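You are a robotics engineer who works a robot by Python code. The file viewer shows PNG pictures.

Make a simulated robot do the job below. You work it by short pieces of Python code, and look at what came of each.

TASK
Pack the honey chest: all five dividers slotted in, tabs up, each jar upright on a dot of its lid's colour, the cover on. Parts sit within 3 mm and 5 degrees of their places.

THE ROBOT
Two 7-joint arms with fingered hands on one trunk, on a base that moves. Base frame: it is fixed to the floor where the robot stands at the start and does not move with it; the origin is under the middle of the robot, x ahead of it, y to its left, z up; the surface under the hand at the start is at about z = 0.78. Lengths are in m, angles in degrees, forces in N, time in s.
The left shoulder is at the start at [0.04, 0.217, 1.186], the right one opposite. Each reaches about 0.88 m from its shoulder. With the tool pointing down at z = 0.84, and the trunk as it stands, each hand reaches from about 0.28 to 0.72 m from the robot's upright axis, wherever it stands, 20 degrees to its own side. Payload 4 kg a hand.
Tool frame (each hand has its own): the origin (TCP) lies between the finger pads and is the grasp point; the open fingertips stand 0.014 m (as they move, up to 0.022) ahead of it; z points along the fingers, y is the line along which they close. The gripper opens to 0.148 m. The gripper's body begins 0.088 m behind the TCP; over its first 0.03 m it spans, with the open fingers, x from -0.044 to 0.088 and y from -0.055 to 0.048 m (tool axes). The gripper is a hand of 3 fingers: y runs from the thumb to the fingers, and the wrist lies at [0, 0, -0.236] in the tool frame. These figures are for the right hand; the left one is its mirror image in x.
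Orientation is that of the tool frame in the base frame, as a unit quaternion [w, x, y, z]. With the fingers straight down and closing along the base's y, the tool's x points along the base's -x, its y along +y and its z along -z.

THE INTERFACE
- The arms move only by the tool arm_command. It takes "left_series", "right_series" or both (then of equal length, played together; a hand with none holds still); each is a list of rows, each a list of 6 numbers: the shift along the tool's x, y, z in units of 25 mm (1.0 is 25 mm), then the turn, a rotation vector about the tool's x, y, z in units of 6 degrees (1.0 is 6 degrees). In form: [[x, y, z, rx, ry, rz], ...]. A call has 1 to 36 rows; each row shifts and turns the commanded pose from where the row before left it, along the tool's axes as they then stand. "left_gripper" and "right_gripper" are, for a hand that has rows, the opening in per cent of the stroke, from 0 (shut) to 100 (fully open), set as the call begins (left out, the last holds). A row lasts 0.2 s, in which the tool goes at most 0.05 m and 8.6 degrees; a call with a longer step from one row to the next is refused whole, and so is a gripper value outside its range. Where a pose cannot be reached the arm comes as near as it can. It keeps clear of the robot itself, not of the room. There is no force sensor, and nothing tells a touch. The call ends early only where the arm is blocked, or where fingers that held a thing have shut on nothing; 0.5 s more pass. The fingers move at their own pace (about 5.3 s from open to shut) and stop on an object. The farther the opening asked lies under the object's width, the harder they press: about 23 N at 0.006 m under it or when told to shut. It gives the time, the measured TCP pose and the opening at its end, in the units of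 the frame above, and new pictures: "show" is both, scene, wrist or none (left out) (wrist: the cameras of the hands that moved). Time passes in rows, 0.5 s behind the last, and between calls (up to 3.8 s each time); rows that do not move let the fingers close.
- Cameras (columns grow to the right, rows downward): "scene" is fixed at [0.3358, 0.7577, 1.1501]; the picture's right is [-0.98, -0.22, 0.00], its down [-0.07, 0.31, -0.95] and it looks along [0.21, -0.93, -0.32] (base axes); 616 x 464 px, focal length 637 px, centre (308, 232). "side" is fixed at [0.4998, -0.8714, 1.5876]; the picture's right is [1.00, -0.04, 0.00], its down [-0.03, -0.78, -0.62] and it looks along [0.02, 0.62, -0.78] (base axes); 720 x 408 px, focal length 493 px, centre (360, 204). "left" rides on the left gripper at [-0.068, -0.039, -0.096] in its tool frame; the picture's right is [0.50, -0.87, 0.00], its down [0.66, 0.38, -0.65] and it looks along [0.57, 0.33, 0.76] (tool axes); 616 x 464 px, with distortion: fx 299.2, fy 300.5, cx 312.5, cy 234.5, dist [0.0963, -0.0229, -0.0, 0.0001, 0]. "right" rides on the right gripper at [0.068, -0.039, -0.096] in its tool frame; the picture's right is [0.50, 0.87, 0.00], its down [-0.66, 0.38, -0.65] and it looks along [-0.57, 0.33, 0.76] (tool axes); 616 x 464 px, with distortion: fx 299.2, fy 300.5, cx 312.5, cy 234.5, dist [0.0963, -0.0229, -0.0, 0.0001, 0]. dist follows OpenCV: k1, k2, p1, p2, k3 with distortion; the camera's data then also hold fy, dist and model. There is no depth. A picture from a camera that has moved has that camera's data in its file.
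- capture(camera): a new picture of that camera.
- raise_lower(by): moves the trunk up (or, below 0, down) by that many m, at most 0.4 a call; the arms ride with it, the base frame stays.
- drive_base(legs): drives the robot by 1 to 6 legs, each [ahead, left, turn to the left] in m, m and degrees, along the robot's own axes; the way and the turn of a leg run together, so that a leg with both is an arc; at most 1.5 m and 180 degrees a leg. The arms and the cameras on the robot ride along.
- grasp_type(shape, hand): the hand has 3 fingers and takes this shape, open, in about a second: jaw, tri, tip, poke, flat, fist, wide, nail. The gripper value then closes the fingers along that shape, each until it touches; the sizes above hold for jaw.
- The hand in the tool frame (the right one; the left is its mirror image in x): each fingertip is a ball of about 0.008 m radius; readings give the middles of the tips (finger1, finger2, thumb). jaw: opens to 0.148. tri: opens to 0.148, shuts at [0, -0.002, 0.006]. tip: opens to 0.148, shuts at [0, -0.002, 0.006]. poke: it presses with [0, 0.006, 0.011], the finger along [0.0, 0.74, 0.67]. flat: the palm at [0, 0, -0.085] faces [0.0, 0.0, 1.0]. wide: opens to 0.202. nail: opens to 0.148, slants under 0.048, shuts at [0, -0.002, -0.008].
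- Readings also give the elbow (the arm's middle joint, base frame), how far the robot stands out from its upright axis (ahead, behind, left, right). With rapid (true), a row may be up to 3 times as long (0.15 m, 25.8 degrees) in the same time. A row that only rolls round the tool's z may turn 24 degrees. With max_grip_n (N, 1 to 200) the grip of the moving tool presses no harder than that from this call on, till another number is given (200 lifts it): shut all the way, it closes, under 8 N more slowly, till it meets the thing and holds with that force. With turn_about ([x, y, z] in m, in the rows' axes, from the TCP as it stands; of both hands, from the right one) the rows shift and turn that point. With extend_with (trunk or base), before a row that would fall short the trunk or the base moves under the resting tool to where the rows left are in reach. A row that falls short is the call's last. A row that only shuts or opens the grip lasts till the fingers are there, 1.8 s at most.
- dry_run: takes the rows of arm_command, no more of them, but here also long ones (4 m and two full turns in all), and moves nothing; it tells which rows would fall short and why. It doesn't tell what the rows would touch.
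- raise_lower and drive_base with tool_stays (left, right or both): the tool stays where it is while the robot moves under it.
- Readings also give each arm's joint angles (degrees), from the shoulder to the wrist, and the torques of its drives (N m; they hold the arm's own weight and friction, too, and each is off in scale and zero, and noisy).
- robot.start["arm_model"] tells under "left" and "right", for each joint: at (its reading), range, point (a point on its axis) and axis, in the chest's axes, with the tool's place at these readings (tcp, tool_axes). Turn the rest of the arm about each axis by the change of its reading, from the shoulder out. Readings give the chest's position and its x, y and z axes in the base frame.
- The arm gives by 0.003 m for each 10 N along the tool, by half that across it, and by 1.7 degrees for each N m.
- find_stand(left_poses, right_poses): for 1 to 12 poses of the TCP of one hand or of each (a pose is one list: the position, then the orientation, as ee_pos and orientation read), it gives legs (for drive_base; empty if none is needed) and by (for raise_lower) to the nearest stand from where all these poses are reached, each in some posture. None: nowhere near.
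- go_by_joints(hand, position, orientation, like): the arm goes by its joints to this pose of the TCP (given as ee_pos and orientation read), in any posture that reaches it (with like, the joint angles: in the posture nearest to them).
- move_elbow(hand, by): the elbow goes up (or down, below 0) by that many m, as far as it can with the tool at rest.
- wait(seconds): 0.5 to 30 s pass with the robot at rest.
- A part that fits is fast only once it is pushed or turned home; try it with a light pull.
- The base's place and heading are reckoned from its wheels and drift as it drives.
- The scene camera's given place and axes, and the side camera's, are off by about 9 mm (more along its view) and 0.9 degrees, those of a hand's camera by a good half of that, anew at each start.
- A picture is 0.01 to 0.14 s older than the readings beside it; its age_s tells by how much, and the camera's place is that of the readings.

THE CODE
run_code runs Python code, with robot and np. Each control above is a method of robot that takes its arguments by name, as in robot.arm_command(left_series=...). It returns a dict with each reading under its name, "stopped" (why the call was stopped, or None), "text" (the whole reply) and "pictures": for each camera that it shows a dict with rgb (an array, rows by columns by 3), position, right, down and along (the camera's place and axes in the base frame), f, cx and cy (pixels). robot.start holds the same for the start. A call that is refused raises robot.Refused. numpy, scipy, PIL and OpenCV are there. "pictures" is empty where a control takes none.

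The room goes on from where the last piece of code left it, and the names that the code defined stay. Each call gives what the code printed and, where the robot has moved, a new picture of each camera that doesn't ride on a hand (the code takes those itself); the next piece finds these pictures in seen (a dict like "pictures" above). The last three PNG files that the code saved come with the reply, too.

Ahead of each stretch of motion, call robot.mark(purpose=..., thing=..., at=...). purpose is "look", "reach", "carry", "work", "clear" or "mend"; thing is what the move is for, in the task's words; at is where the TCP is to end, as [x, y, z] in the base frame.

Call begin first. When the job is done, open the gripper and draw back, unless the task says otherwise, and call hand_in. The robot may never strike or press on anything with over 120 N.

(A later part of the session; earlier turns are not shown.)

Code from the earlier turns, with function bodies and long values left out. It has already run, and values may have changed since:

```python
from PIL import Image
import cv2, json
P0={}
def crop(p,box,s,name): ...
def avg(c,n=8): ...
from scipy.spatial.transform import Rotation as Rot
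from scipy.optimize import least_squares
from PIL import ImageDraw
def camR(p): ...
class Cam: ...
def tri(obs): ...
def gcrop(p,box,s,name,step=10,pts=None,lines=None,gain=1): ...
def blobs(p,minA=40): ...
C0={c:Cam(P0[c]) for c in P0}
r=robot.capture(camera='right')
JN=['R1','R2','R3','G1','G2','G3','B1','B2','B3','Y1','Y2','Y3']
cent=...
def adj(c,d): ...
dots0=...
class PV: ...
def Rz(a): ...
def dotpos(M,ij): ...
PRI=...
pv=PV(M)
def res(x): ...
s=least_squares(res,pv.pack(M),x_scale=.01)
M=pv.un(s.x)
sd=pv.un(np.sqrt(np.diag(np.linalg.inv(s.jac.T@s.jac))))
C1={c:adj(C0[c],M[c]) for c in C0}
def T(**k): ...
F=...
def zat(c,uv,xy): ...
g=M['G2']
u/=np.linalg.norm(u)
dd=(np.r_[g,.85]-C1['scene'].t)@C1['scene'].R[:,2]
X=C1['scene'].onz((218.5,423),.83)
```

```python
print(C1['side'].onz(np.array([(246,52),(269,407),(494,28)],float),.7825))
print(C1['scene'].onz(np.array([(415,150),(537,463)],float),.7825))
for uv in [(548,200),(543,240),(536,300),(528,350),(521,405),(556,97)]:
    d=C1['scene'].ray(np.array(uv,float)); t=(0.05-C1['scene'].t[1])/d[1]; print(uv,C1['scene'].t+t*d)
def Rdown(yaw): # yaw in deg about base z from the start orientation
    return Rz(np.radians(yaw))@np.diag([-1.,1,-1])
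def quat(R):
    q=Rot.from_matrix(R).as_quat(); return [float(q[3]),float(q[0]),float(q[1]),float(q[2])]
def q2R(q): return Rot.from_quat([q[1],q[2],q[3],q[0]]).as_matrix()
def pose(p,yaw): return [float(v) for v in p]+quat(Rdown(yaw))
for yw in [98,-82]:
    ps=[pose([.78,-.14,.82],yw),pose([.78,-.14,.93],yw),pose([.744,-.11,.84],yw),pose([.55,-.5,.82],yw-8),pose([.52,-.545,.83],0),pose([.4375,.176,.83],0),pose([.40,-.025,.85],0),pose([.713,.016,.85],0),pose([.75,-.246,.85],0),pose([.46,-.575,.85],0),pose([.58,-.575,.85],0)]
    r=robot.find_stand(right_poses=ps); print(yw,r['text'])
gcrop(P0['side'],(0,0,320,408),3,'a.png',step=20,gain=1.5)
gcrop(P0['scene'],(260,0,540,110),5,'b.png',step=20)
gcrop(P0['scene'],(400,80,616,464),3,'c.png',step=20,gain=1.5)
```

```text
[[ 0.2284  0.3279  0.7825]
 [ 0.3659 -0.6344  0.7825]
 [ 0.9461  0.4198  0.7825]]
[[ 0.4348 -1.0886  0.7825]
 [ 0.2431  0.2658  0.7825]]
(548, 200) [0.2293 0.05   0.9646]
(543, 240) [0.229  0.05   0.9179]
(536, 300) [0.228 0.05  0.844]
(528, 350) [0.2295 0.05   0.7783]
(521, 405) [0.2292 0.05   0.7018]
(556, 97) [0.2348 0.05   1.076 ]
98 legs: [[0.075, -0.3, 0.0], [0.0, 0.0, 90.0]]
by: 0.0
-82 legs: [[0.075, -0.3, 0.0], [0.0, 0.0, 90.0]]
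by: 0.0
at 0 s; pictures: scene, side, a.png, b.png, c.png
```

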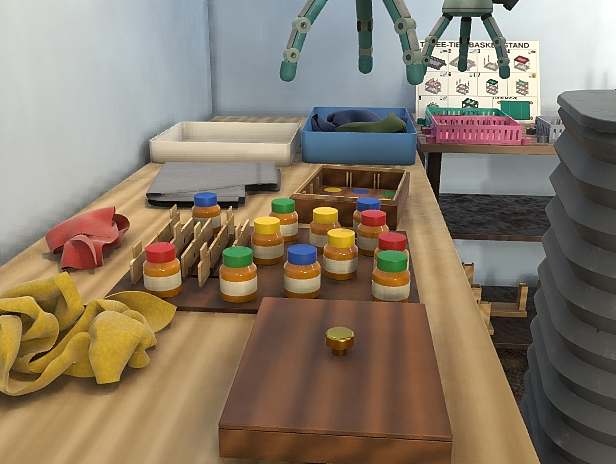

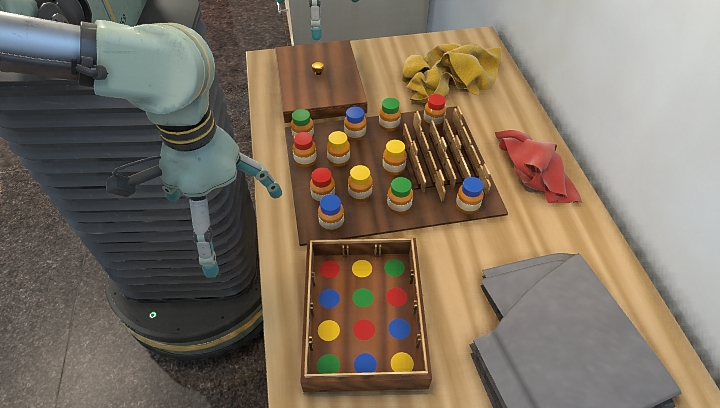

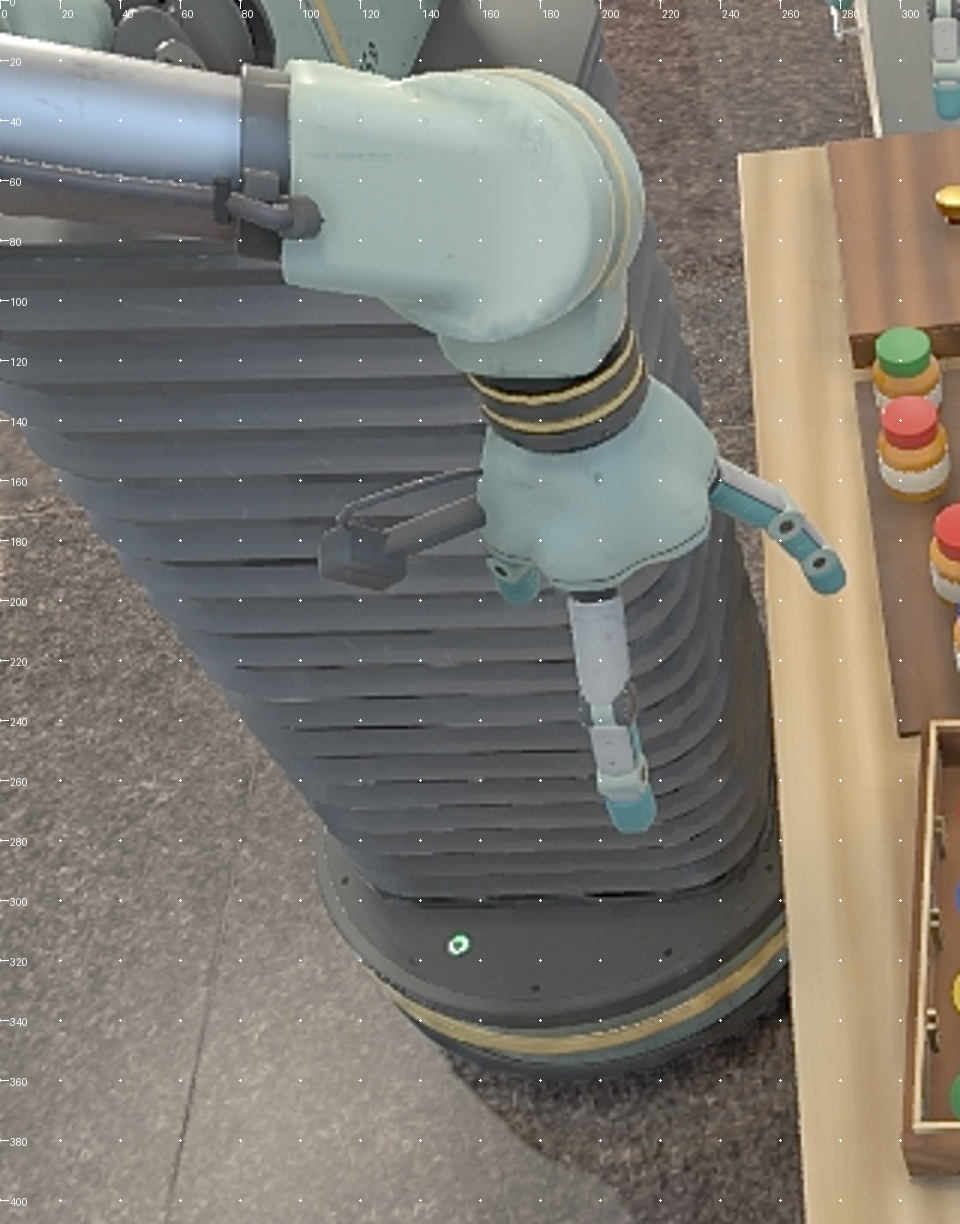

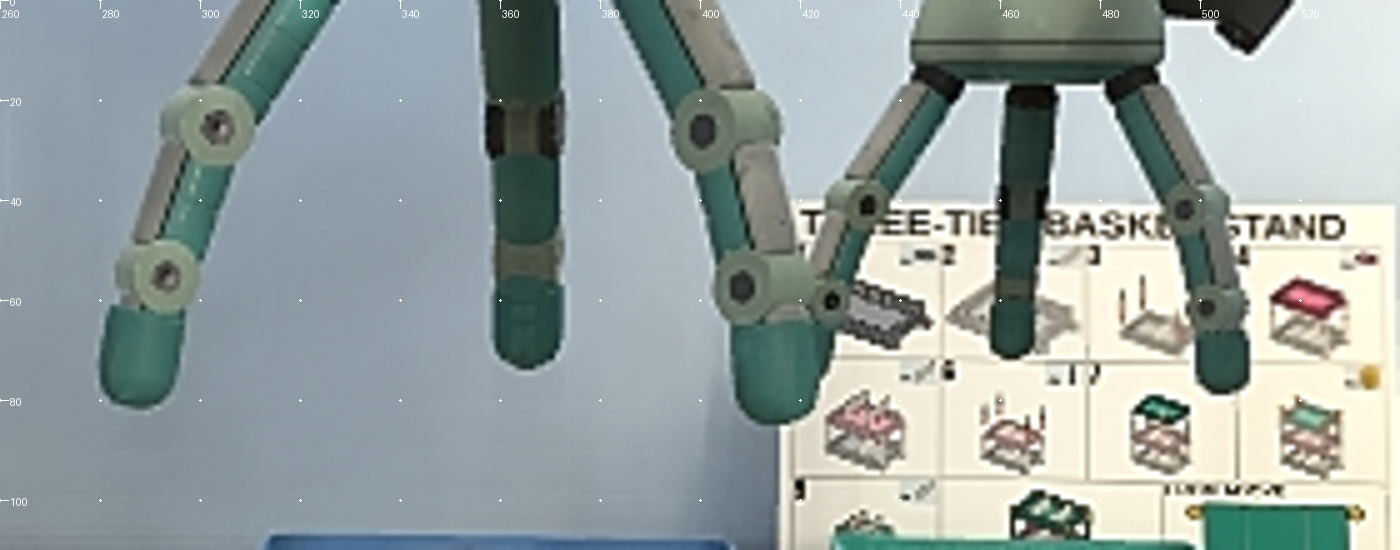

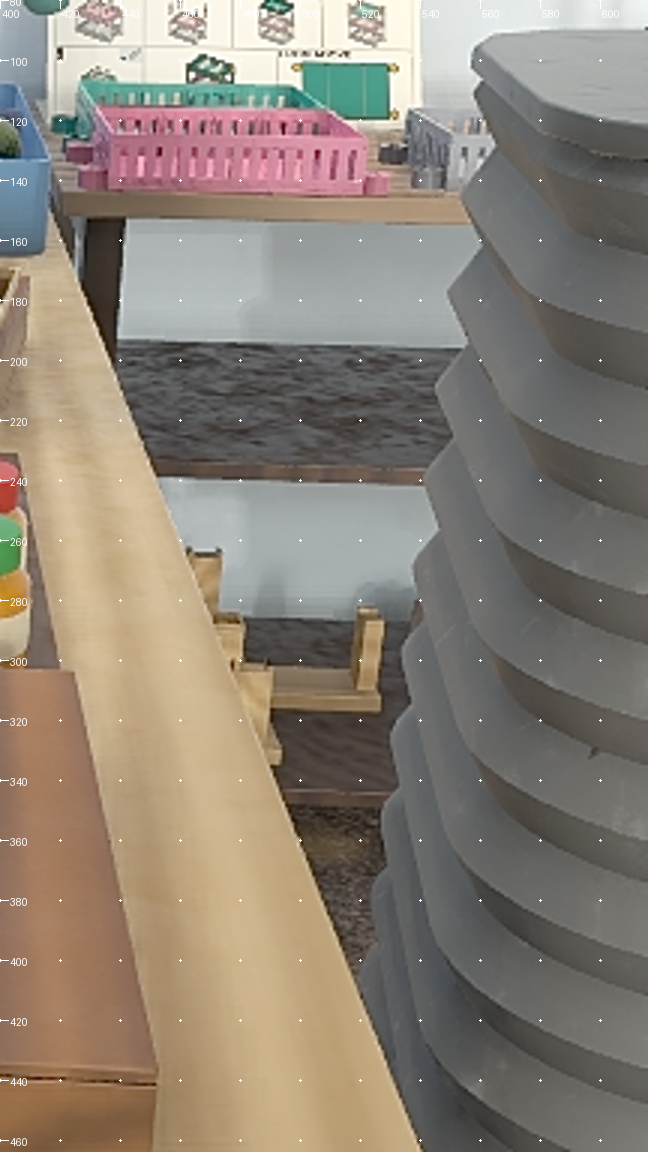

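```python
def mkrows(p0,R0,poses):
    rows=[];p=np.array(p0,float);R=R0
    for p1,R1 in poses:
        p1=np.array(p1,float)
        rows.append([float(v) for v in np.r_[R.T@(p1-p)/.025,np.degrees(Rot.from_matrix(R.T@R1).as_rotvec())/6]]); p,R=p1,R1
    return rows
S=robot.start
def test(stand,seq,dz=0):
    bx,by,th=stand; Rb=Rz(np.radians(th))
    ps=[(Rb.T@(np.array(p)-[bx,by,dz]),Rb.T@Rdown(y)) for p,y in seq]
    r=robot.dry_run(right_series=mkrows(S['right_ee_pos'],q2R(S['right_orientation']),ps)); return r
seq1=[([.686,-.16,.92],98),([.686,-.16,.825],98),([.686,-.16,.92],98),([.55,-.52,.92],89),([.55,-.52,.82],89),([.55,-.52,.92],89),([.782,-.145,.92],98),([.782,-.145,.825],98),([.782,-.145,.92],98),([.49,-.52,.92],89),([.49,-.52,.82],89),([.49,-.52,.92],89),([.744,-.11,.92],98),([.744,-.11,.84],98),([.744,-.11,.93],98),([.52,-.545,.93],0),([.52,-.545,.835],0),([.52,-.545,.93],0)]
seq2=[([.713,.016,.94],70),([.713,.016,.85],70),([.713,.016,.94],70),([.46,-.575,.94],0),([.46,-.575,.85],0),([.46,-.575,.94],0),([.409,-.101,.94],60),([.409,-.101,.85],60),([.409,-.101,.94],60),([.449,-.207,.94],40),([.449,-.207,.85],40),([.467,-.28,.94],20),([.467,-.28,.85],20),([.46,-.39,.94],0),([.4375,.176,.94],8),([.4375,.176,.84],8),([.4375,.176,.94],8),([.52,-.48,.94],0),([.52,-.48,.88],0)]
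for st in [(.01,-.16,60),(0,-.1,45),(0,-.08,35)]:
    for sq in (seq1,seq2):
        r=test(st,sq); print(st,r['text'])
print(r.keys())
```

```text
(0.01, -0.16, 60) every row is in reach
right fingertips at the last pose, as now bent (base frame): [[-0.08, -0.552, 0.926], [-0.009, -0.675, 0.926], [-0.151, -0.675, 0.926]]
(0.01, -0.16, 60) right hand would fall short: row 7, 8, 9, 10, 11, 12, 13, 15, 16, 17, 18 (row 7: joint 4 at its end (1 is at the shoulder); short by 0.283 m and 36.0 degrees; another posture of the arm reaches the last pose; with extend_with the robot looks for a place from which the rows are in reach)
right fingertips at the last pose, as now bent (base frame): [[-0.023, -0.52, 0.876], [0.048, -0.643, 0.876], [-0.094, -0.643, 0.876]]
(0, -0.1, 45) every row is in reach
right fingertips at the last pose, as now bent (base frame): [[0.03, -0.603, 0.926], [0.131, -0.704, 0.926], [-0.006, -0.74, 0.926]]
(0, -0.1, 45) right hand would fall short: row 2, 3, 7, 8, 9, 10 (row 2: joint 1, 2 at its end (1 is at the shoulder); short by 0.068 m and 0.0 degrees; another posture of the arm reaches the last pose; with extend_with the robot looks for a place from which the rows are in reach)
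right fingertips at the last pose, as now bent (base frame): [[0.077, -0.557, 0.876], [0.177, -0.658, 0.876], [0.04, -0.694, 0.876]]
(0, -0.08, 35) right hand would fall short: row 2, 7, 8, 9, 13, 14, 15 (row 2: joint 1, 2 at its end (1 is at the shoulder); short by 0.011 m and 0.0 degrees; another posture of the arm reaches the last pose; with extend_with the robot looks for a place from which the rows are in reach)
right fingertips at the last pose, as now bent (base frame): [[0.123, -0.605, 0.926], [0.24, -0.686, 0.926], [0.111, -0.746, 0.926]]
Traceback (most recent call last):
  File "code7", line 17, in <module>
    r=test(st,sq); print(st,r['text'])
  File "code7", line 12, in test
    r=robot.dry_run(right_series=mkrows(S['right_ee_pos'],q2R(S['right_orientation']),ps)); return r
Refused: row 19 goes too far
at 0 s; pictures: scene, side
```

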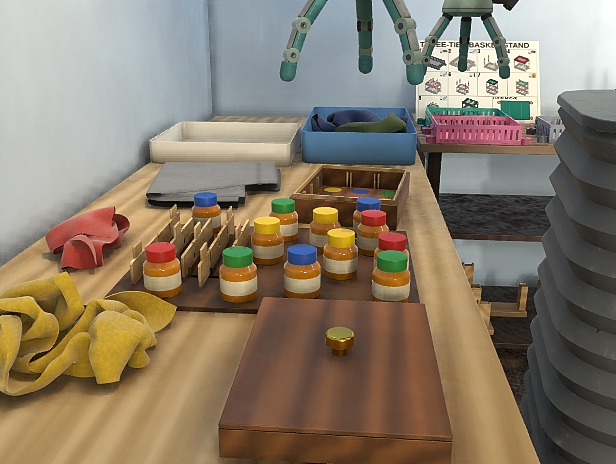

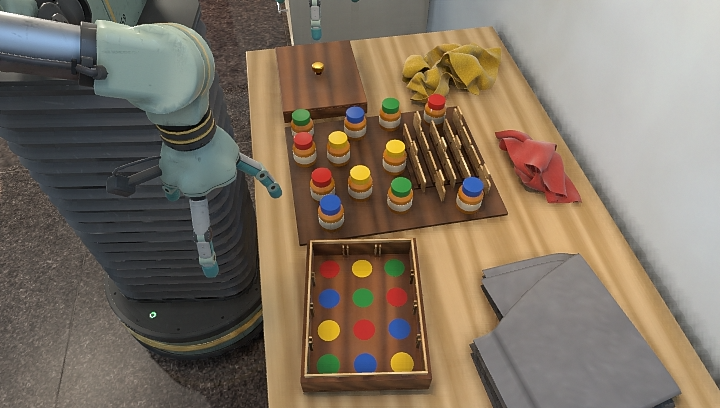

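```python
AM=S['arm_model']
def fk(q,h='right',full=False):
    m=AM[h]; R=np.eye(3); t=np.zeros(3); pts=[];axs=[]
    for i in range(7):
        a=np.array(m['axis'][i]); a=a/np.linalg.norm(a); p=np.array(m['point'][i])
        pts.append(R@p+t); axs.append(R@a)
        Ri=cv2.Rodrigues(a*np.radians(q[i]-m['at'][i]))[0]
        t=R@(p-Ri@p)+t; R=R@Ri
    P=R@np.array(m['tcp'])+t; RR=R@np.array(m['tool_axes']).T
    return (P,RR,np.array(pts),np.array(axs)) if full else (P,RR)
LO=np.array(AM['right']['range'])[:,0];HI=np.array(AM['right']['range'])[:,1]
def ik(q,P,R,h='right',it=40,k=0.0):
    q=np.array(q,float)
    for _ in range(it):
        p,r,pts,axs=fk(q,h,True)
        e=np.r_[P-p,.2*cv2.Rodrigues(R@r.T)[0].ravel()]
        J=np.r_[np.cross(axs,p-pts).T,.2*axs.T]
        Ji=J.T@np.linalg.inv(J@J.T+1e-5*np.eye(6))
        dq=Ji@e
        g=(np.exp(-(q-LO)/12)-np.exp(-(HI-q)/12))*k
        dq=dq+(np.eye(7)-Ji@J)@g
        dq*=min(1,.2/max(1e-9,np.abs(dq).max()))
        q=np.clip(q+np.degrees(dq),LO,HI)
        if k==0 and np.linalg.norm(e)<1e-4: break
    return q,np.linalg.norm(e),pts
def sim(stand,seq,dz=0,k=0,h='right',q=None):
    bx,by,th=stand; Rb=Rz(np.radians(th)); q=np.array(S[h+'_joint angles'] if q is None else q,float); ch=np.array([.004,-.001,1.183+dz])
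    for p,y in seq:
        P=Rb.T@(np.array(p)-[bx,by,0])-ch; R=Rb.T@Rdown(y); p0,R0=fk(q,h)
        rv=Rot.from_matrix(R@R0.T).as_rotvec(); n=max(2,int(np.linalg.norm(P-p0)/.03))
        for s in np.linspace(0,1,n+1)[1:]:
            q,e,pts=ik(q,p0+s*(P-p0),Rot.from_rotvec(s*rv).as_matrix()@R0,h,it=8,k=k)
        print(p,y,q.round(0),'err %.3f'%e,'elbow',(Rb@(pts[3]+ch)+[bx,by,0]).round(2))
seq3=[([.686,-.16,.92],98),([.686,-.16,.825],98),([.55,-.52,.82],89),([.782,-.145,.825],98),([.52,-.545,.835],0),([.713,.016,.85],70),([.46,-.575,.85],0),([.467,-.28,.85],20),([.467,-.28,.94],20),([.449,-.207,.85],40),([.449,-.207,.94],40),([.409,-.101,.85],60),([.409,-.101,.94],60),([.4375,.176,.84],98)]
for st,dz in [((.0,-.16,55),0),((-.0,-.16,55),-.12),((0,-.06,50),-.15)]:
    print(st,dz); sim(st,seq3,dz,k=.3)
# trunk outline near the floor (side picture), for two guesses of base height
for z in (.25,.30):
    print(z,C1['side'].onz(np.array([(107,270),(122,293),(135,301),(180,301),(225,298),(243,287),(254,268),(257,240),(106,290),(125,322),(180,342),(230,332),(260,305)],float),z)[:,:2].round(3).tolist())
```

```text
(0.0, -0.16, 55) 0
[0.686, -0.16, 0.92] 98 [-36. 110.  10.  91. -93.  74.  31.] err 0.000 elbow [ 0.54 -0.36  1.27]
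[0.686, -0.16, 0.825] 98 [-56. 115.  11.  87. -81.  52.  36.] err 0.000 elbow [ 0.55 -0.32  1.25]
[0.55, -0.52, 0.82] 89 [  29.  118. -105.  101.  -56.   25.    0.] err 0.000 elbow [ 0.43 -0.51  1.31]
[0.782, -0.145, 0.825] 98 [  55.   63.  -53.   52. -137.  102.   -0.] err 0.000 elbow [ 0.55 -0.3   1.09]
[0.52, -0.545, 0.835] 0 [  36.  123. -112.  104.  -59.   26.   87.] err 0.000 elbow [ 0.4  -0.53  1.32]
[0.713, 0.016, 0.85] 70 [-66. 140.  19.  62. -55.  60.  53.] err 0.074 elbow [ 0.54 -0.16  1.28]
[0.46, -0.575, 0.85] 0 [  41.  131. -120.  109.  -60.   23.   82.] err 0.000 elbow [ 0.35 -0.55  1.34]
[0.467, -0.28, 0.85] 20 [-40. 135. -45. 140.  -8. -20.  83.] err 0.000 elbow [ 0.52 -0.27  1.36]
[0.467, -0.28, 0.94] 20 [-21. 147. -55. 144.  -4.  -2.  69.] err 0.003 elbow [ 0.45 -0.28  1.45]
[0.449, -0.207, 0.85] 40 [-45. 138. -26. 143.  25. -25.  46.] err 0.000 elbow [ 0.52 -0.23  1.35]
[0.449, -0.207, 0.94] 40 [-25. 147. -36. 144.  60. -10.   5.] err 0.024 elbow [ 0.46 -0.25  1.44]
[0.409, -0.101, 0.85] 60 [-58. 129.  17. 143.  76. -54.   9.] err 0.000 elbow [ 0.55 -0.23  1.29]
[0.409, -0.101, 0.94] 60 [-37. 125.  18. 144. 103. -63.  -4.] err 0.018 elbow [ 0.53 -0.29  1.34]
[0.4375, 0.176, 0.84] 98 [-66. 147.  42.  93. 121. -56. -60.] err 0.122 elbow [ 0.52 -0.11  1.29]
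(-0.0, -0.16, 55) -0.12
[0.686, -0.16, 0.92] 98 [-19. 116.   5.  89. -91.  91.  22.] err 0.000 elbow [ 0.51 -0.37  1.21]
[0.686, -0.16, 0.825] 98 [-32. 109.  11.  92. -96.  80.  30.] err 0.000 elbow [ 0.53 -0.37  1.16]
[0.55, -0.52, 0.82] 89 [ 49. 135. -94. 106. -83.  60.   1.] err 0.000 elbow [ 0.33 -0.56  1.22]
[0.782, -0.145, 0.825] 98 [  75.   69.  -65.   58. -140.  119.   -5.] err 0.000 elbow [ 0.56 -0.31  1.03]
[0.52, -0.545, 0.835] 0 [  72.  142.  -92.  107. -105.   87.   84.] err 0.000 elbow [ 0.26 -0.6   1.15]
[0.713, 0.016, 0.85] 70 [  90.   55.  -86.   64. -130.  115.   46.] err 0.000 elbow [ 0.56 -0.22  1.07]
[0.46, -0.575, 0.85] 0 [  82.  147.  -89.  112. -117.  103.   72.] err 0.043 elbow [ 0.22 -0.62  1.1 ]
[0.467, -0.28, 0.85] 20 [  84.  115.  -81.  144. -121.  110.  118.] err 0.000 elbow [ 0.41 -0.55  1.08]
[0.467, -0.28, 0.94] 20 [  78.  114.  -55.  139. -113.  128.  109.] err 0.000 elbow [ 0.41 -0.55  1.11]
[0.449, -0.207, 0.85] 40 [  74.  100.  -71.  144. -120.  109.  117.] err 0.018 elbow [ 0.48 -0.49  1.08]
[0.449, -0.207, 0.94] 40 [  78.   96.  -50.  142. -116.  135.  105.] err 0.000 elbow [ 0.49 -0.47  1.09]
[0.409, -0.101, 0.85] 60 [  74.   72.  -65.  144. -128.  123.  116.] err 0.011 elbow [ 0.56 -0.33  1.04]
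[0.409, -0.101, 0.94] 60 [  94.   70.  -66.  142. -116.  134.  110.] err 0.000 elbow [ 0.56 -0.32  1.09]
[0.4375, 0.176, 0.84] 98 [  95.   33.  -96.   93. -119.  105.   74.] err 0.000 elbow [ 0.53 -0.09  1.09]
(0, -0.06, 50) -0.15
[0.686, -0.16, 0.92] 98 [ -8. 116.  -4.  87. -92.  96.   9.] err 0.000 elbow [ 0.47 -0.34  1.19]
[0.686, -0.16, 0.825] 98 [ -14.  106.   -1.   91. -100.   89.   17.] err 0.000 elbow [ 0.49 -0.35  1.13]
[0.55, -0.52, 0.82] 89 [ 54. 133. -91.  89. -85.  75. -20.] err 0.000 elbow [ 0.29 -0.49  1.17]
[0.782, -0.145, 0.825] 98 [  79.   72.  -67.   58. -142.  123.  -16.] err 0.000 elbow [ 0.54 -0.28  1.02]
[0.52, -0.545, 0.835] 0 [  77.  137.  -87.   90. -113.  103.   60.] err 0.000 elbow [ 0.24 -0.53  1.09]
[0.713, 0.016, 0.85] 70 [  93.   61.  -85.   73. -132.  121.   40.] err 0.000 elbow [ 0.55 -0.21  1.05]
[0.46, -0.575, 0.85] 0 [  83.  146.  -84.   93. -121.  113.   50.] err 0.000 elbow [ 0.18 -0.53  1.07]
[0.467, -0.28, 0.85] 20 [  89.  124.  -77.  137. -122.  120.   92.] err 0.000 elbow [ 0.32 -0.51  1.04]
[0.467, -0.28, 0.94] 20 [  76.  124.  -52.  131. -114.  131.   85.] err 0.000 elbow [ 0.32 -0.5   1.1 ]
[0.449, -0.207, 0.85] 40 [  80.  113.  -70.  144. -116.  114.   95.] err 0.003 elbow [ 0.38 -0.48  1.06]
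[0.449, -0.207, 0.94] 40 [  71.  111.  -42.  138. -110.  132.   85.] err 0.000 elbow [ 0.39 -0.47  1.09]
[0.409, -0.101, 0.85] 60 [  65.   86.  -48.  144. -119.  124.  103.] err 0.039 elbow [ 0.5  -0.36  1.03]
[0.409, -0.101, 0.94] 60 [  92.   80.  -52.  144. -114.  146.   93.] err 0.000 elbow [ 0.52 -0.33  1.06]
[0.4375, 0.176, 0.84] 98 [  97.   41.  -92.  110. -120.  111.   75.] err 0.000 elbow [ 0.55 -0.08  1.07]
0.25 [[-0.265, -0.037], [-0.197, -0.121], [-0.15, -0.15], [-0.015, -0.155], [0.12, -0.151], [0.17, -0.115], [0.197, -0.048], [0.197, 0.059], [-0.248, -0.109], [-0.163, -0.218], [0.01, -0.286], [0.148, -0.261], [0.227, -0.178]]
0.3 [[-0.237, -0.069], [-0.171, -0.149], [-0.126, -0.177], [0.004, -0.182], [0.134, -0.178], [0.182, -0.143], [0.208, -0.079], [0.208, 0.024], [-0.22, -0.138], [-0.138, -0.242], [0.028, -0.308], [0.162, -0.284], [0.238, -0.204]]
at 0 s; pictures: none, as the robot has not moved
```

```python
far=[([.686,-.16,.92],98),([.686,-.16,.815],98),([.55,-.52,.81],89),([.782,-.145,.815],98),([.49,-.52,.81],89),([.744,-.11,.83],98),([.52,-.545,.825],0),([.52,-.42,.9],0),([.713,.016,.84],70),([.58,-.45,.84],0),([.75,-.246,.84],40),([.58,-.51,.84],0)]
near=[([.58,-.575,.84],0),([.46,-.575,.84],0),([.46,-.575,.93],0),([.467,-.28,.84],20),([.467,-.28,.93],20),([.46,-.39,.93],0),([.449,-.207,.84],40),([.449,-.207,.93],40),([.409,-.101,.84],60),([.409,-.101,.93],60),([.606,.006,.84],60),([.4375,.176,.83],98),([.52,-.48,.88],90)]
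q0=[85,90,-85,80,-120,100,0]
for st in [(.015,-.15,50),(.015,-.19,45)]:
    print(st); sim(st,far,0,k=.1,q=q0); print(); sim(st,near,.14,k=.1,q=q0)
```

```text
(0.015, -0.15, 50)
[0.686, -0.16, 0.92] 98 [  83.   77.  -87.   93. -124.  105.   25.] err 0.000 elbow [ 0.54 -0.4   1.17]
[0.686, -0.16, 0.815] 98 [  70.   74.  -89.   88. -120.   85.   32.] err 0.000 elbow [ 0.55 -0.38  1.14]
[0.55, -0.52, 0.81] 89 [  58.  119. -110.  103.  -94.   47.   16.] err 0.000 elbow [ 0.37 -0.58  1.26]
[0.782, -0.145, 0.815] 98 [  68.   61.  -80.   54. -120.   92.    7.] err 0.000 elbow [ 0.56 -0.31  1.12]
[0.49, -0.52, 0.81] 89 [  47.  122. -113.  113.  -97.   32.   28.] err 0.000 elbow [ 0.37 -0.57  1.29]
[0.744, -0.11, 0.83] 98 [  63.   61.  -69.   67. -131.  100.   16.] err 0.000 elbow [ 0.56 -0.32  1.11]
[0.52, -0.545, 0.825] 0 [  45.  122. -109.  105.  -81.   35.  100.] err 0.000 elbow [ 0.37 -0.56  1.3 ]
[0.52, -0.42, 0.9] 0 [ 30. 126. -81. 125. -95.  44. 127.] err 0.000 elbow [ 0.38 -0.53  1.35]
[0.713, 0.016, 0.84] 70 [  69.   46.  -69.   61. -139.  106.   49.] err 0.000 elbow [ 0.56 -0.22  1.09]
[0.58, -0.45, 0.84] 0 [ 43. 115. -91. 107. -95.  49. 116.] err 0.000 elbow [ 0.41 -0.55  1.28]
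[0.75, -0.246, 0.84] 40 [  49.   77.  -58.   73. -124.   96.   65.] err 0.000 elbow [ 0.53 -0.41  1.13]
[0.58, -0.51, 0.84] 0 [ 38. 117. -96. 100. -79.  42.  99.] err 0.000 elbow [ 0.41 -0.54  1.29]

[0.58, -0.575, 0.84] 0 [  84.  105. -147.   75.  -67.   35.   81.] err 0.016 elbow [ 0.43 -0.55  1.31]
[0.46, -0.575, 0.84] 0 [  58.  107. -145.   97.  -65.    6.   99.] err 0.000 elbow [ 0.42 -0.55  1.35]
[0.46, -0.575, 0.93] 0 [  40.  120. -123.  107.  -68.   14.   95.] err 0.000 elbow [ 0.38 -0.56  1.43]
[0.467, -0.28, 0.84] 20 [-66. 113.  -2. 126.  33. -37.  42.] err 0.086 elbow [ 0.55 -0.37  1.36]
[0.467, -0.28, 0.93] 20 [-44. 117. -26. 136.  42. -35.  35.] err 0.000 elbow [ 0.54 -0.37  1.42]
[0.46, -0.39, 0.93] 0 [-14. 113. -68. 132.  27. -24.  45.] err 0.000 elbow [ 0.5  -0.45  1.44]
[0.449, -0.207, 0.84] 40 [-13.  65. -25. 127.  74. -93.  -8.] err 0.000 elbow [ 0.45 -0.48  1.15]
[0.449, -0.207, 0.93] 40 [-10.  77. -21. 139.  87. -96.   2.] err 0.000 elbow [ 0.48 -0.48  1.23]
[0.409, -0.101, 0.84] 60 [   8.   48.  -39.  125.   81. -117.  -10.] err 0.000 elbow [ 0.44 -0.38  1.07]
[0.409, -0.101, 0.93] 60 [  22.   56.  -45.  137.  101. -127.    8.] err 0.000 elbow [ 0.49 -0.36  1.13]
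[0.606, 0.006, 0.84] 60 [  34.   37.  -36.   78.   84. -111.  -45.] err 0.000 elbow [ 0.49 -0.25  1.09]
[0.4375, 0.176, 0.83] 98 [  43.   14.  -52.   73.   78. -114.  -59.] err 0.000 elbow [ 0.42 -0.1   1.07]
[0.52, -0.48, 0.88] 90 [-14. 106. -74. 107.  43.  -2. -78.] err 0.000 elbow [ 0.5  -0.47  1.39]
(0.015, -0.19, 45)
[0.686, -0.16, 0.92] 98 [  85.   64.  -88.   86. -125.  106.   26.] err 0.000 elbow [ 0.55 -0.4   1.17]
[0.686, -0.16, 0.815] 98 [  72.   61.  -88.   81. -123.   90.   31.] err 0.000 elbow [ 0.55 -0.39  1.12]
[0.55, -0.52, 0.81] 89 [  56.  111. -101.  108. -105.   54.   27.] err 0.000 elbow [ 0.38 -0.63  1.24]
[0.782, -0.145, 0.815] 98 [  74.   46.  -85.   40. -120.   93.    4.] err 0.000 elbow [ 0.55 -0.29  1.11]
[0.49, -0.52, 0.81] 89 [  51.  116. -104.  119. -112.   45.   39.] err 0.000 elbow [ 0.36 -0.63  1.26]
[0.744, -0.11, 0.83] 98 [  73.   48.  -81.   56. -127.   97.   15.] err 0.000 elbow [ 0.55 -0.31  1.11]
[0.52, -0.545, 0.825] 0 [  51.  117. -101.  112. -102.   48.  115.] err 0.000 elbow [ 0.35 -0.63  1.27]
[0.52, -0.42, 0.9] 0 [  47.  114.  -75.  128. -112.   71.  132.] err 0.000 elbow [ 0.38 -0.62  1.27]
[0.713, 0.016, 0.84] 70 [  77.   30.  -82.   41. -129.   99.   46.] err 0.000 elbow [ 0.54 -0.2   1.12]
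[0.58, -0.45, 0.84] 0 [  55.  106.  -88.  111. -111.   67.  122.] err 0.000 elbow [ 0.41 -0.61  1.23]
[0.75, -0.246, 0.84] 40 [  68.   66.  -77.   68. -125.   96.   67.] err 0.000 elbow [ 0.54 -0.42  1.13]
[0.58, -0.51, 0.84] 0 [  51.  111.  -91.  105. -102.   60.  111.] err 0.000 elbow [ 0.39 -0.62  1.25]

[0.58, -0.575, 0.84] 0 [  63.   96. -128.   82.  -77.   32.   99.] err 0.000 elbow [ 0.44 -0.59  1.32]
[0.46, -0.575, 0.84] 0 [  49.  103. -128.  104. -119.   16.  148.] err 0.000 elbow [ 0.41 -0.61  1.35]
[0.46, -0.575, 0.93] 0 [  37.  116. -109.  115. -103.   24.  128.] err 0.000 elbow [ 0.37 -0.62  1.43]
[0.467, -0.28, 0.84] 20 [  48.   76.  -98.  123. -148.   67.  156.] err 0.000 elbow [ 0.5  -0.5   1.24]
[0.467, -0.28, 0.93] 20 [  56.   84.  -92.  134. -142.   79.  148.] err 0.000 elbow [ 0.49 -0.53  1.29]
[0.46, -0.39, 0.93] 0 [  52.  102. -100.  134. -138.   61.  161.] err 0.000 elbow [ 0.43 -0.6   1.35]
[0.449, -0.207, 0.84] 40 [  52.   65.  -99.  122. -151.   76.  141.] err 0.000 elbow [ 0.52 -0.44  1.21]
[0.449, -0.207, 0.93] 40 [  63.   71.  -96.  134. -145.   88.  136.] err 0.000 elbow [ 0.52 -0.46  1.26]
[0.409, -0.101, 0.84] 60 [  61.   47. -104.  118. -150.   83.  131.] err 0.000 elbow [ 0.53 -0.32  1.19]
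[0.409, -0.101, 0.93] 60 [  72.   50. -103.  129. -143.   92.  130.] err 0.000 elbow [ 0.55 -0.33  1.24]
[0.606, 0.006, 0.84] 60 [  69.   34. -100.   65. -118.   74.   89.] err 0.000 elbow [ 0.53 -0.23  1.2 ]
[0.4375, 0.176, 0.83] 98 [  69.    5. -104.   52. -119.   77.   67.] err 0.000 elbow [ 0.44 -0.08  1.19]
[0.52, -0.48, 0.88] 90 [  53.  102. -110.  111. -118.   42.   51.] err 0.000 elbow [ 0.42 -0.6   1.35]
at 0 s; pictures: none, as the robot has not moved
```

```python
robot.mark(purpose='reach',thing='long divider',at=[0.571,-0.203,1.062])
r=robot.drive_base(legs=[[-0.047,-0.137,48]]); print(r['text']); last=r
VW=[]
def snap(cams=('right','scene','side'),n={'right':5,'left':5,'scene':2,'side':2},tag=''):
    v={'r':{k:last[k] for k in last if k not in('pictures','text')},'tag':tag}
    for c in cams: v[c]=avg(c,n[c])
    VW.append(v); print('view',len(VW)-1); return v
def show(v,c='right',name='a.png',s=2,gain=1.0,**k):
    h,w=v[c]['rgb'].shape[:2]; gcrop(v[c],(0,0,w,h),s,name,step=k.pop('step',0),gain=gain,**k)
v=snap(); show(v); print({k:x for k,x in v['right'].items() if k!='rgb'}); print(v['scene']['position'],v['side']['position'])
```

```text
time: 2.6
left_ee_pos: [0.3101, 0.1994, 1.0949]
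left_orientation: [-0.001, -0.415, 0.91, 0.0]
left_width: 0.1477
left_shape: jaw
left_fingertips: [[-0.0714, 0.0408, 0.0052], [0.0708, 0.0407, 0.0051], [0.001, -0.0823, 0.0062]]
left_joint angles: [107.7, 13.6, -87.1, 94.9, -111.6, 117.3, -46.7]
left_joint torques: [17.56, 0.45, 5.95, -1.93, 0.07, 0.09, -0.1]
left_elbow: [0.0565, 0.3259, 1.2979]
right_ee_pos: [0.5742, -0.1964, 1.0629]
right_orientation: [-0.001, -0.415, 0.91, 0.001]
right_width: 0.1479
right_shape: jaw
right_fingertips: [[0.0707, 0.041, 0.007], [-0.0705, 0.0406, 0.0056], [0.0, -0.082, 0.0054]]
right_joint angles: [0.1, 127.4, -11.0, 118.3, -80.9, 76.9, 86.0]
right_joint torques: [6.94, 11.25, 4.46, -2.49, -0.11, -0.13, -0.05]
right_elbow: [0.4461, -0.427, 1.402]
trunk travel left (down, up): [-0.356, 0.149]
robot x, y, heading: [0.0159, -0.1455, 49.1]
stands out: [0.547, 0.276, 0.328, 0.589]
chest position: [0.0193, -0.1415, 1.1842]
chest axes: [[0.6556, 0.7551, -0.0035], [-0.7551, 0.6556, 0.0017], [0.0036, 0.0015, 1.0]]
view 0
{'position': array([ 0.5589, -0.274 ,  1.1591]), 'right': array([-0.9817,  0.1903,  0.0041]), 'down': array([0.1468, 0.7433, 0.6527]), 'along': array([ 0.1211,  0.6413, -0.7577]), 'f': 299.2, 'cx': 312.5, 'cy': 234.5, 'fy': 300.5, 'dist': array([ 0.0963, -0.0229, -0.    ,  0.0001,  0.    ]), 'model': 'radial', 'age_s': 0.038, 'sd': np.float64(6.435814836974619)}
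[0.3358 0.7577 1.1501] [ 0.4999 -0.8713  1.5876]
at 3 s; pictures: scene, side, a.png
```

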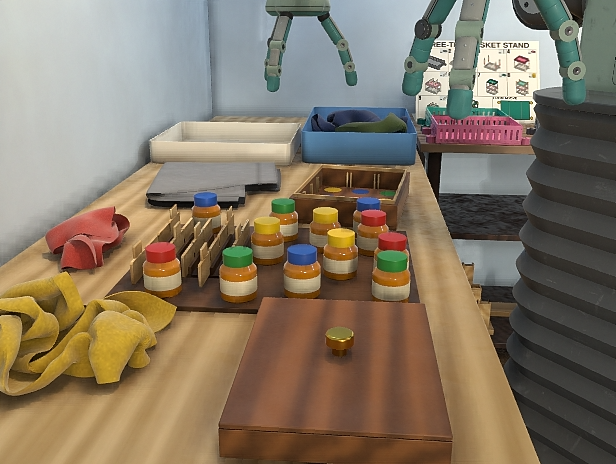

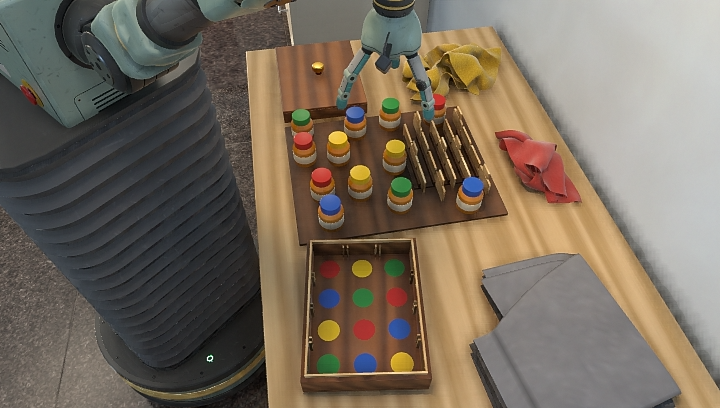

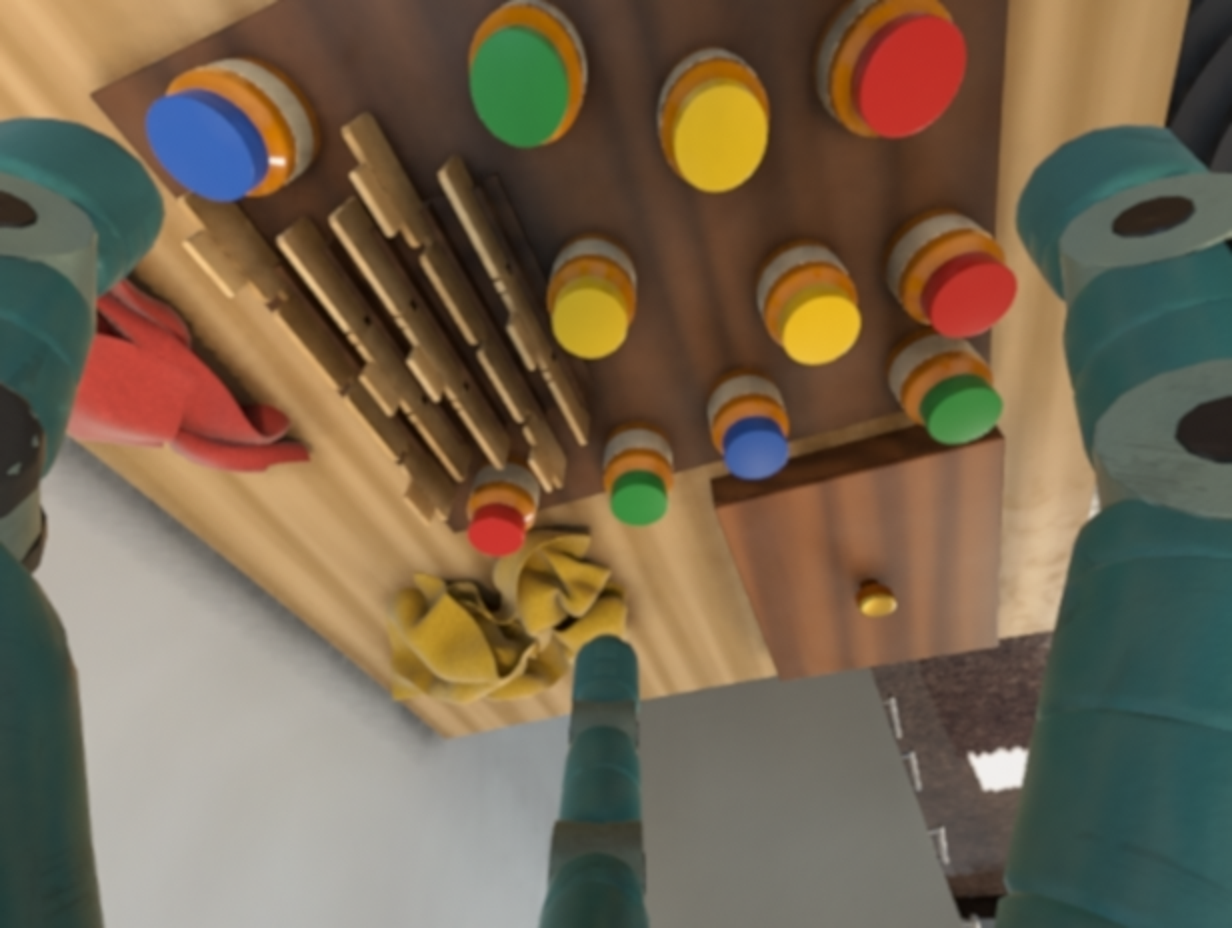

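```python
robot.mark(purpose='reach',thing='long divider',at=[0.686,-0.16,0.815])
r=robot.go_by_joints(hand='right',position=[0.683,-0.162,0.99],orientation=quat(Rdown(98.1)),like=[88,75,-85,92,-122,112,25]); print(r['text']); last=r
v=snap(); show(v)
def mount(v):
    R=q2R(v['r']['right_orientation']); return R.T@(v['right']['position']-np.array(v['r']['right_ee_pos'])), R.T@camR(v['right'])
for w in VW: print(mount(w))
```

```text
time: 7.2
left_ee_pos: [0.3093, 0.1988, 1.0938]
left_orientation: [-0.001, -0.415, 0.91, 0.001]
left_width: 0.1477
left_shape: jaw
left_fingertips: [[-0.0714, 0.0408, 0.0052], [0.0708, 0.0407, 0.0051], [0.001, -0.0823, 0.0062]]
left_joint angles: [108.1, 13.6, -87.6, 95.0, -111.0, 116.6, -46.4]
left_joint torques: [16.9, 0.62, 6.49, -0.96, 0.07, 0.1, 0.03]
left_elbow: [0.061, 0.3245, 1.3011]
right_ee_pos: [0.682, -0.1618, 0.9899]
right_orientation: [-0.002, 0.756, -0.654, -0.001]
right_width: 0.1479
right_shape: jaw
right_fingertips: [[0.0707, 0.041, 0.007], [-0.0705, 0.0406, 0.0056], [0.0, -0.082, 0.0054]]
right_joint angles: [91.2, 77.7, -83.3, 94.7, -130.3, 120.3, 16.9]
right_joint torques: [10.91, -0.91, 6.79, 0.91, -0.08, 0.0, 0.1]
right_elbow: [0.5405, -0.4058, 1.1938]
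trunk travel left (down, up): [-0.356, 0.149]
robot x, y, heading: [0.0159, -0.1454, 49.1]
stands out: [0.547, 0.276, 0.327, 0.631]
chest position: [0.0195, -0.1426, 1.1842]
chest axes: [[0.656, 0.7548, -0.0041], [-0.7548, 0.656, 0.002], [0.0043, 0.0018, 1.0]]
view 1
(array([ 0.0687, -0.0391, -0.0962]), array([[ 0.5   , -0.6568, -0.5644],
       [ 0.866 ,  0.3782,  0.327 ],
       [-0.0013, -0.6523,  0.758 ]]))
(array([ 0.0674, -0.0392, -0.0966]), array([[ 0.4989, -0.6563, -0.5661],
       [ 0.8667,  0.3766,  0.3271],
       [-0.0015, -0.6538,  0.7567]]))
at 7 s; pictures: scene, side, a.png
```

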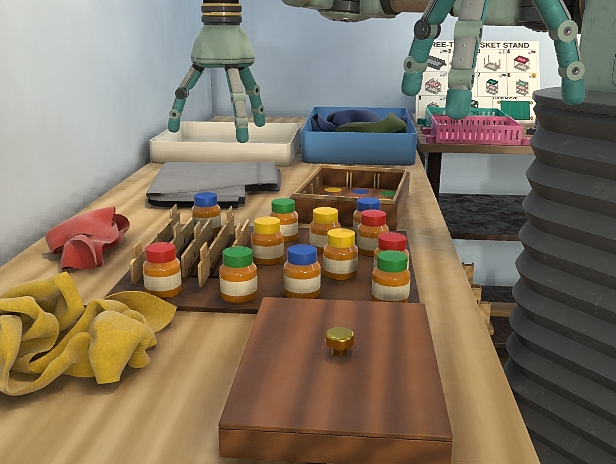

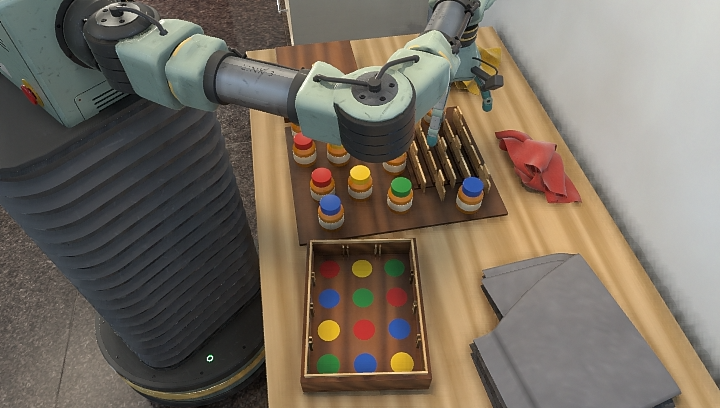

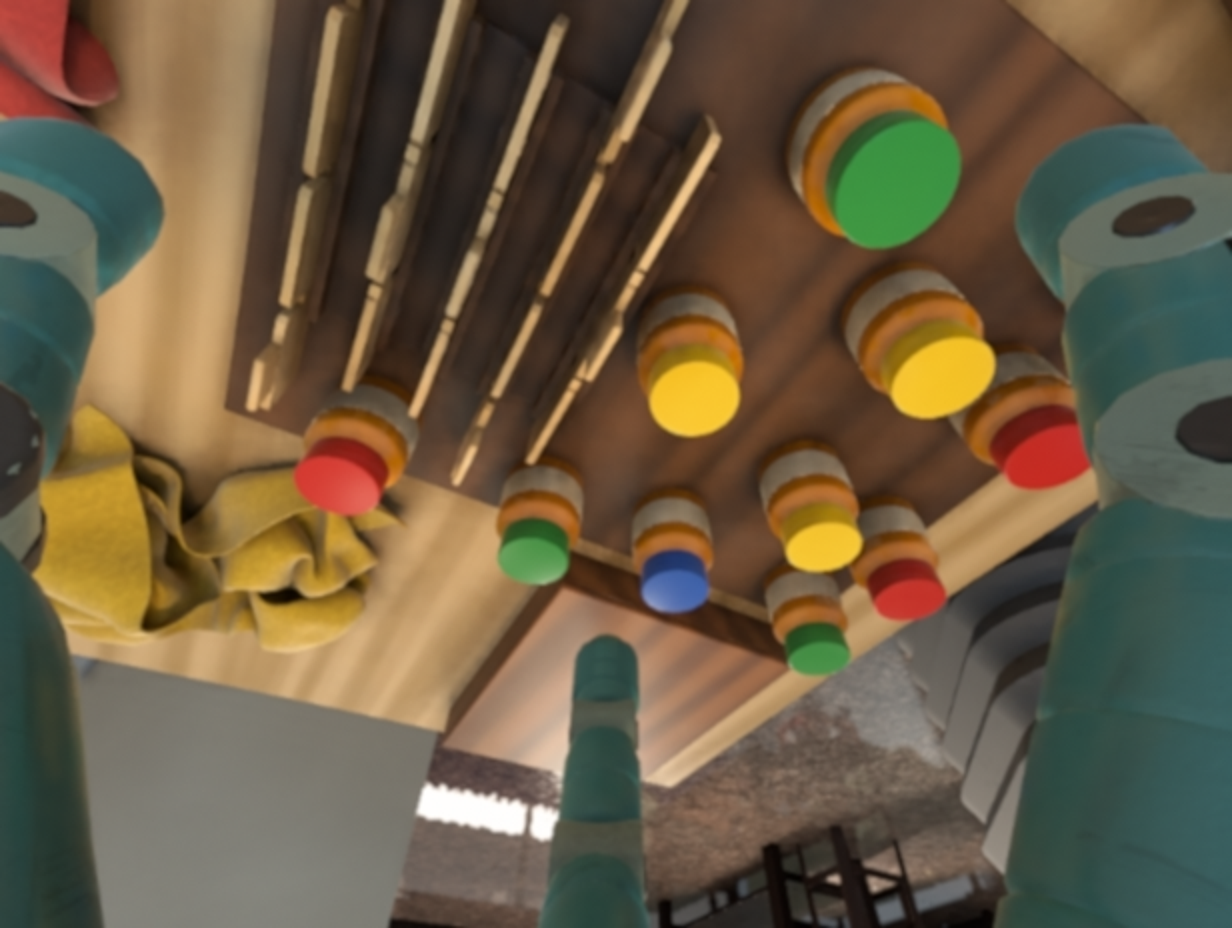

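```python
CP=np.array([0.683,-0.162,0.99]); CR=Rdown(98.1)
LOG=[]
def yawof(R): return np.degrees(np.arctan2(-R[1,0],-R[0,0]))
def rep(r):
    p=np.array(r['right_ee_pos']); R=q2R(r['right_orientation'])
    print('t',r['time'],'stop',r['stopped'],'pos',p,'err mm',((p-CP)*1e3).round(1),'rot err',np.degrees(Rot.from_matrix(R@CR.T).as_rotvec()).round(2),'w',r['right_width'])
    print('  tips',r['right_fingertips'],'q',r['right_joint angles'],'tau',r['right_joint torques'],'chest z',r['chest position'][2])
def send(poses,grip=None,dry=False,**k):
    global CP,CR,last
    rows=mkrows(CP,CR,poses)
    if dry: r=robot.dry_run(right_series=rows); print(r['text']); return r
    if grip is not None: k['right_gripper']=float(grip)
    r=robot.arm_command(right_series=rows,**k)
    CP,CR=np.array(poses[-1][0],float),poses[-1][1]; last=r; LOG.append((CP.copy(),CR.copy(),{a:r[a] for a in r if a!='pictures'})); rep(r)
    if r['stopped']: print(r['text'])
    return r
def line(p1,R1=None,n=5,ease=True,p0=None,R0=None):
    p0=CP if p0 is None else np.array(p0,float); R0=CR if R0 is None else R0; R1=R0 if R1 is None else R1
    rv=Rot.from_matrix(R1@R0.T).as_rotvec(); o=[]
    for s in np.linspace(0,1,n+1)[1:]:
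        if ease: s=s*s*(3-2*s)
        o.append((p0+s*(np.array(p1)-p0),Rot.from_rotvec(s*rv).as_matrix()@R0))
    return o
def pct(w): return 100*w/0.148
r=send(line([0.683,-0.162,0.885],n=20),grip=pct(.021))
v=snap(); show(v); gcrop(v['scene'],(140,60,320,300),5,'b.png'); gcrop(v['side'],(380,40,530,220),6,'c.png')
```

```text
t 14.2 stop None pos [ 0.682  -0.1626  0.8845] err mm [-1.  -0.6 -0.5] rot err [ 0.32  0.02 -0.07] w 0.0202
  tips [[0.0157, 0.0091, 0.0059], [-0.0165, 0.0087, 0.0065], [-0.0002, -0.0193, 0.0054]] q [75.3, 77.3, -83.3, 94.1, -124.1, 98.9, 27.4] tau [10.31, 3.39, 6.64, 1.29, 0.02, -0.14, 0.06] chest z 1.1842
view 2
at 14 s; pictures: scene, side, a.png, b.png, c.png
```

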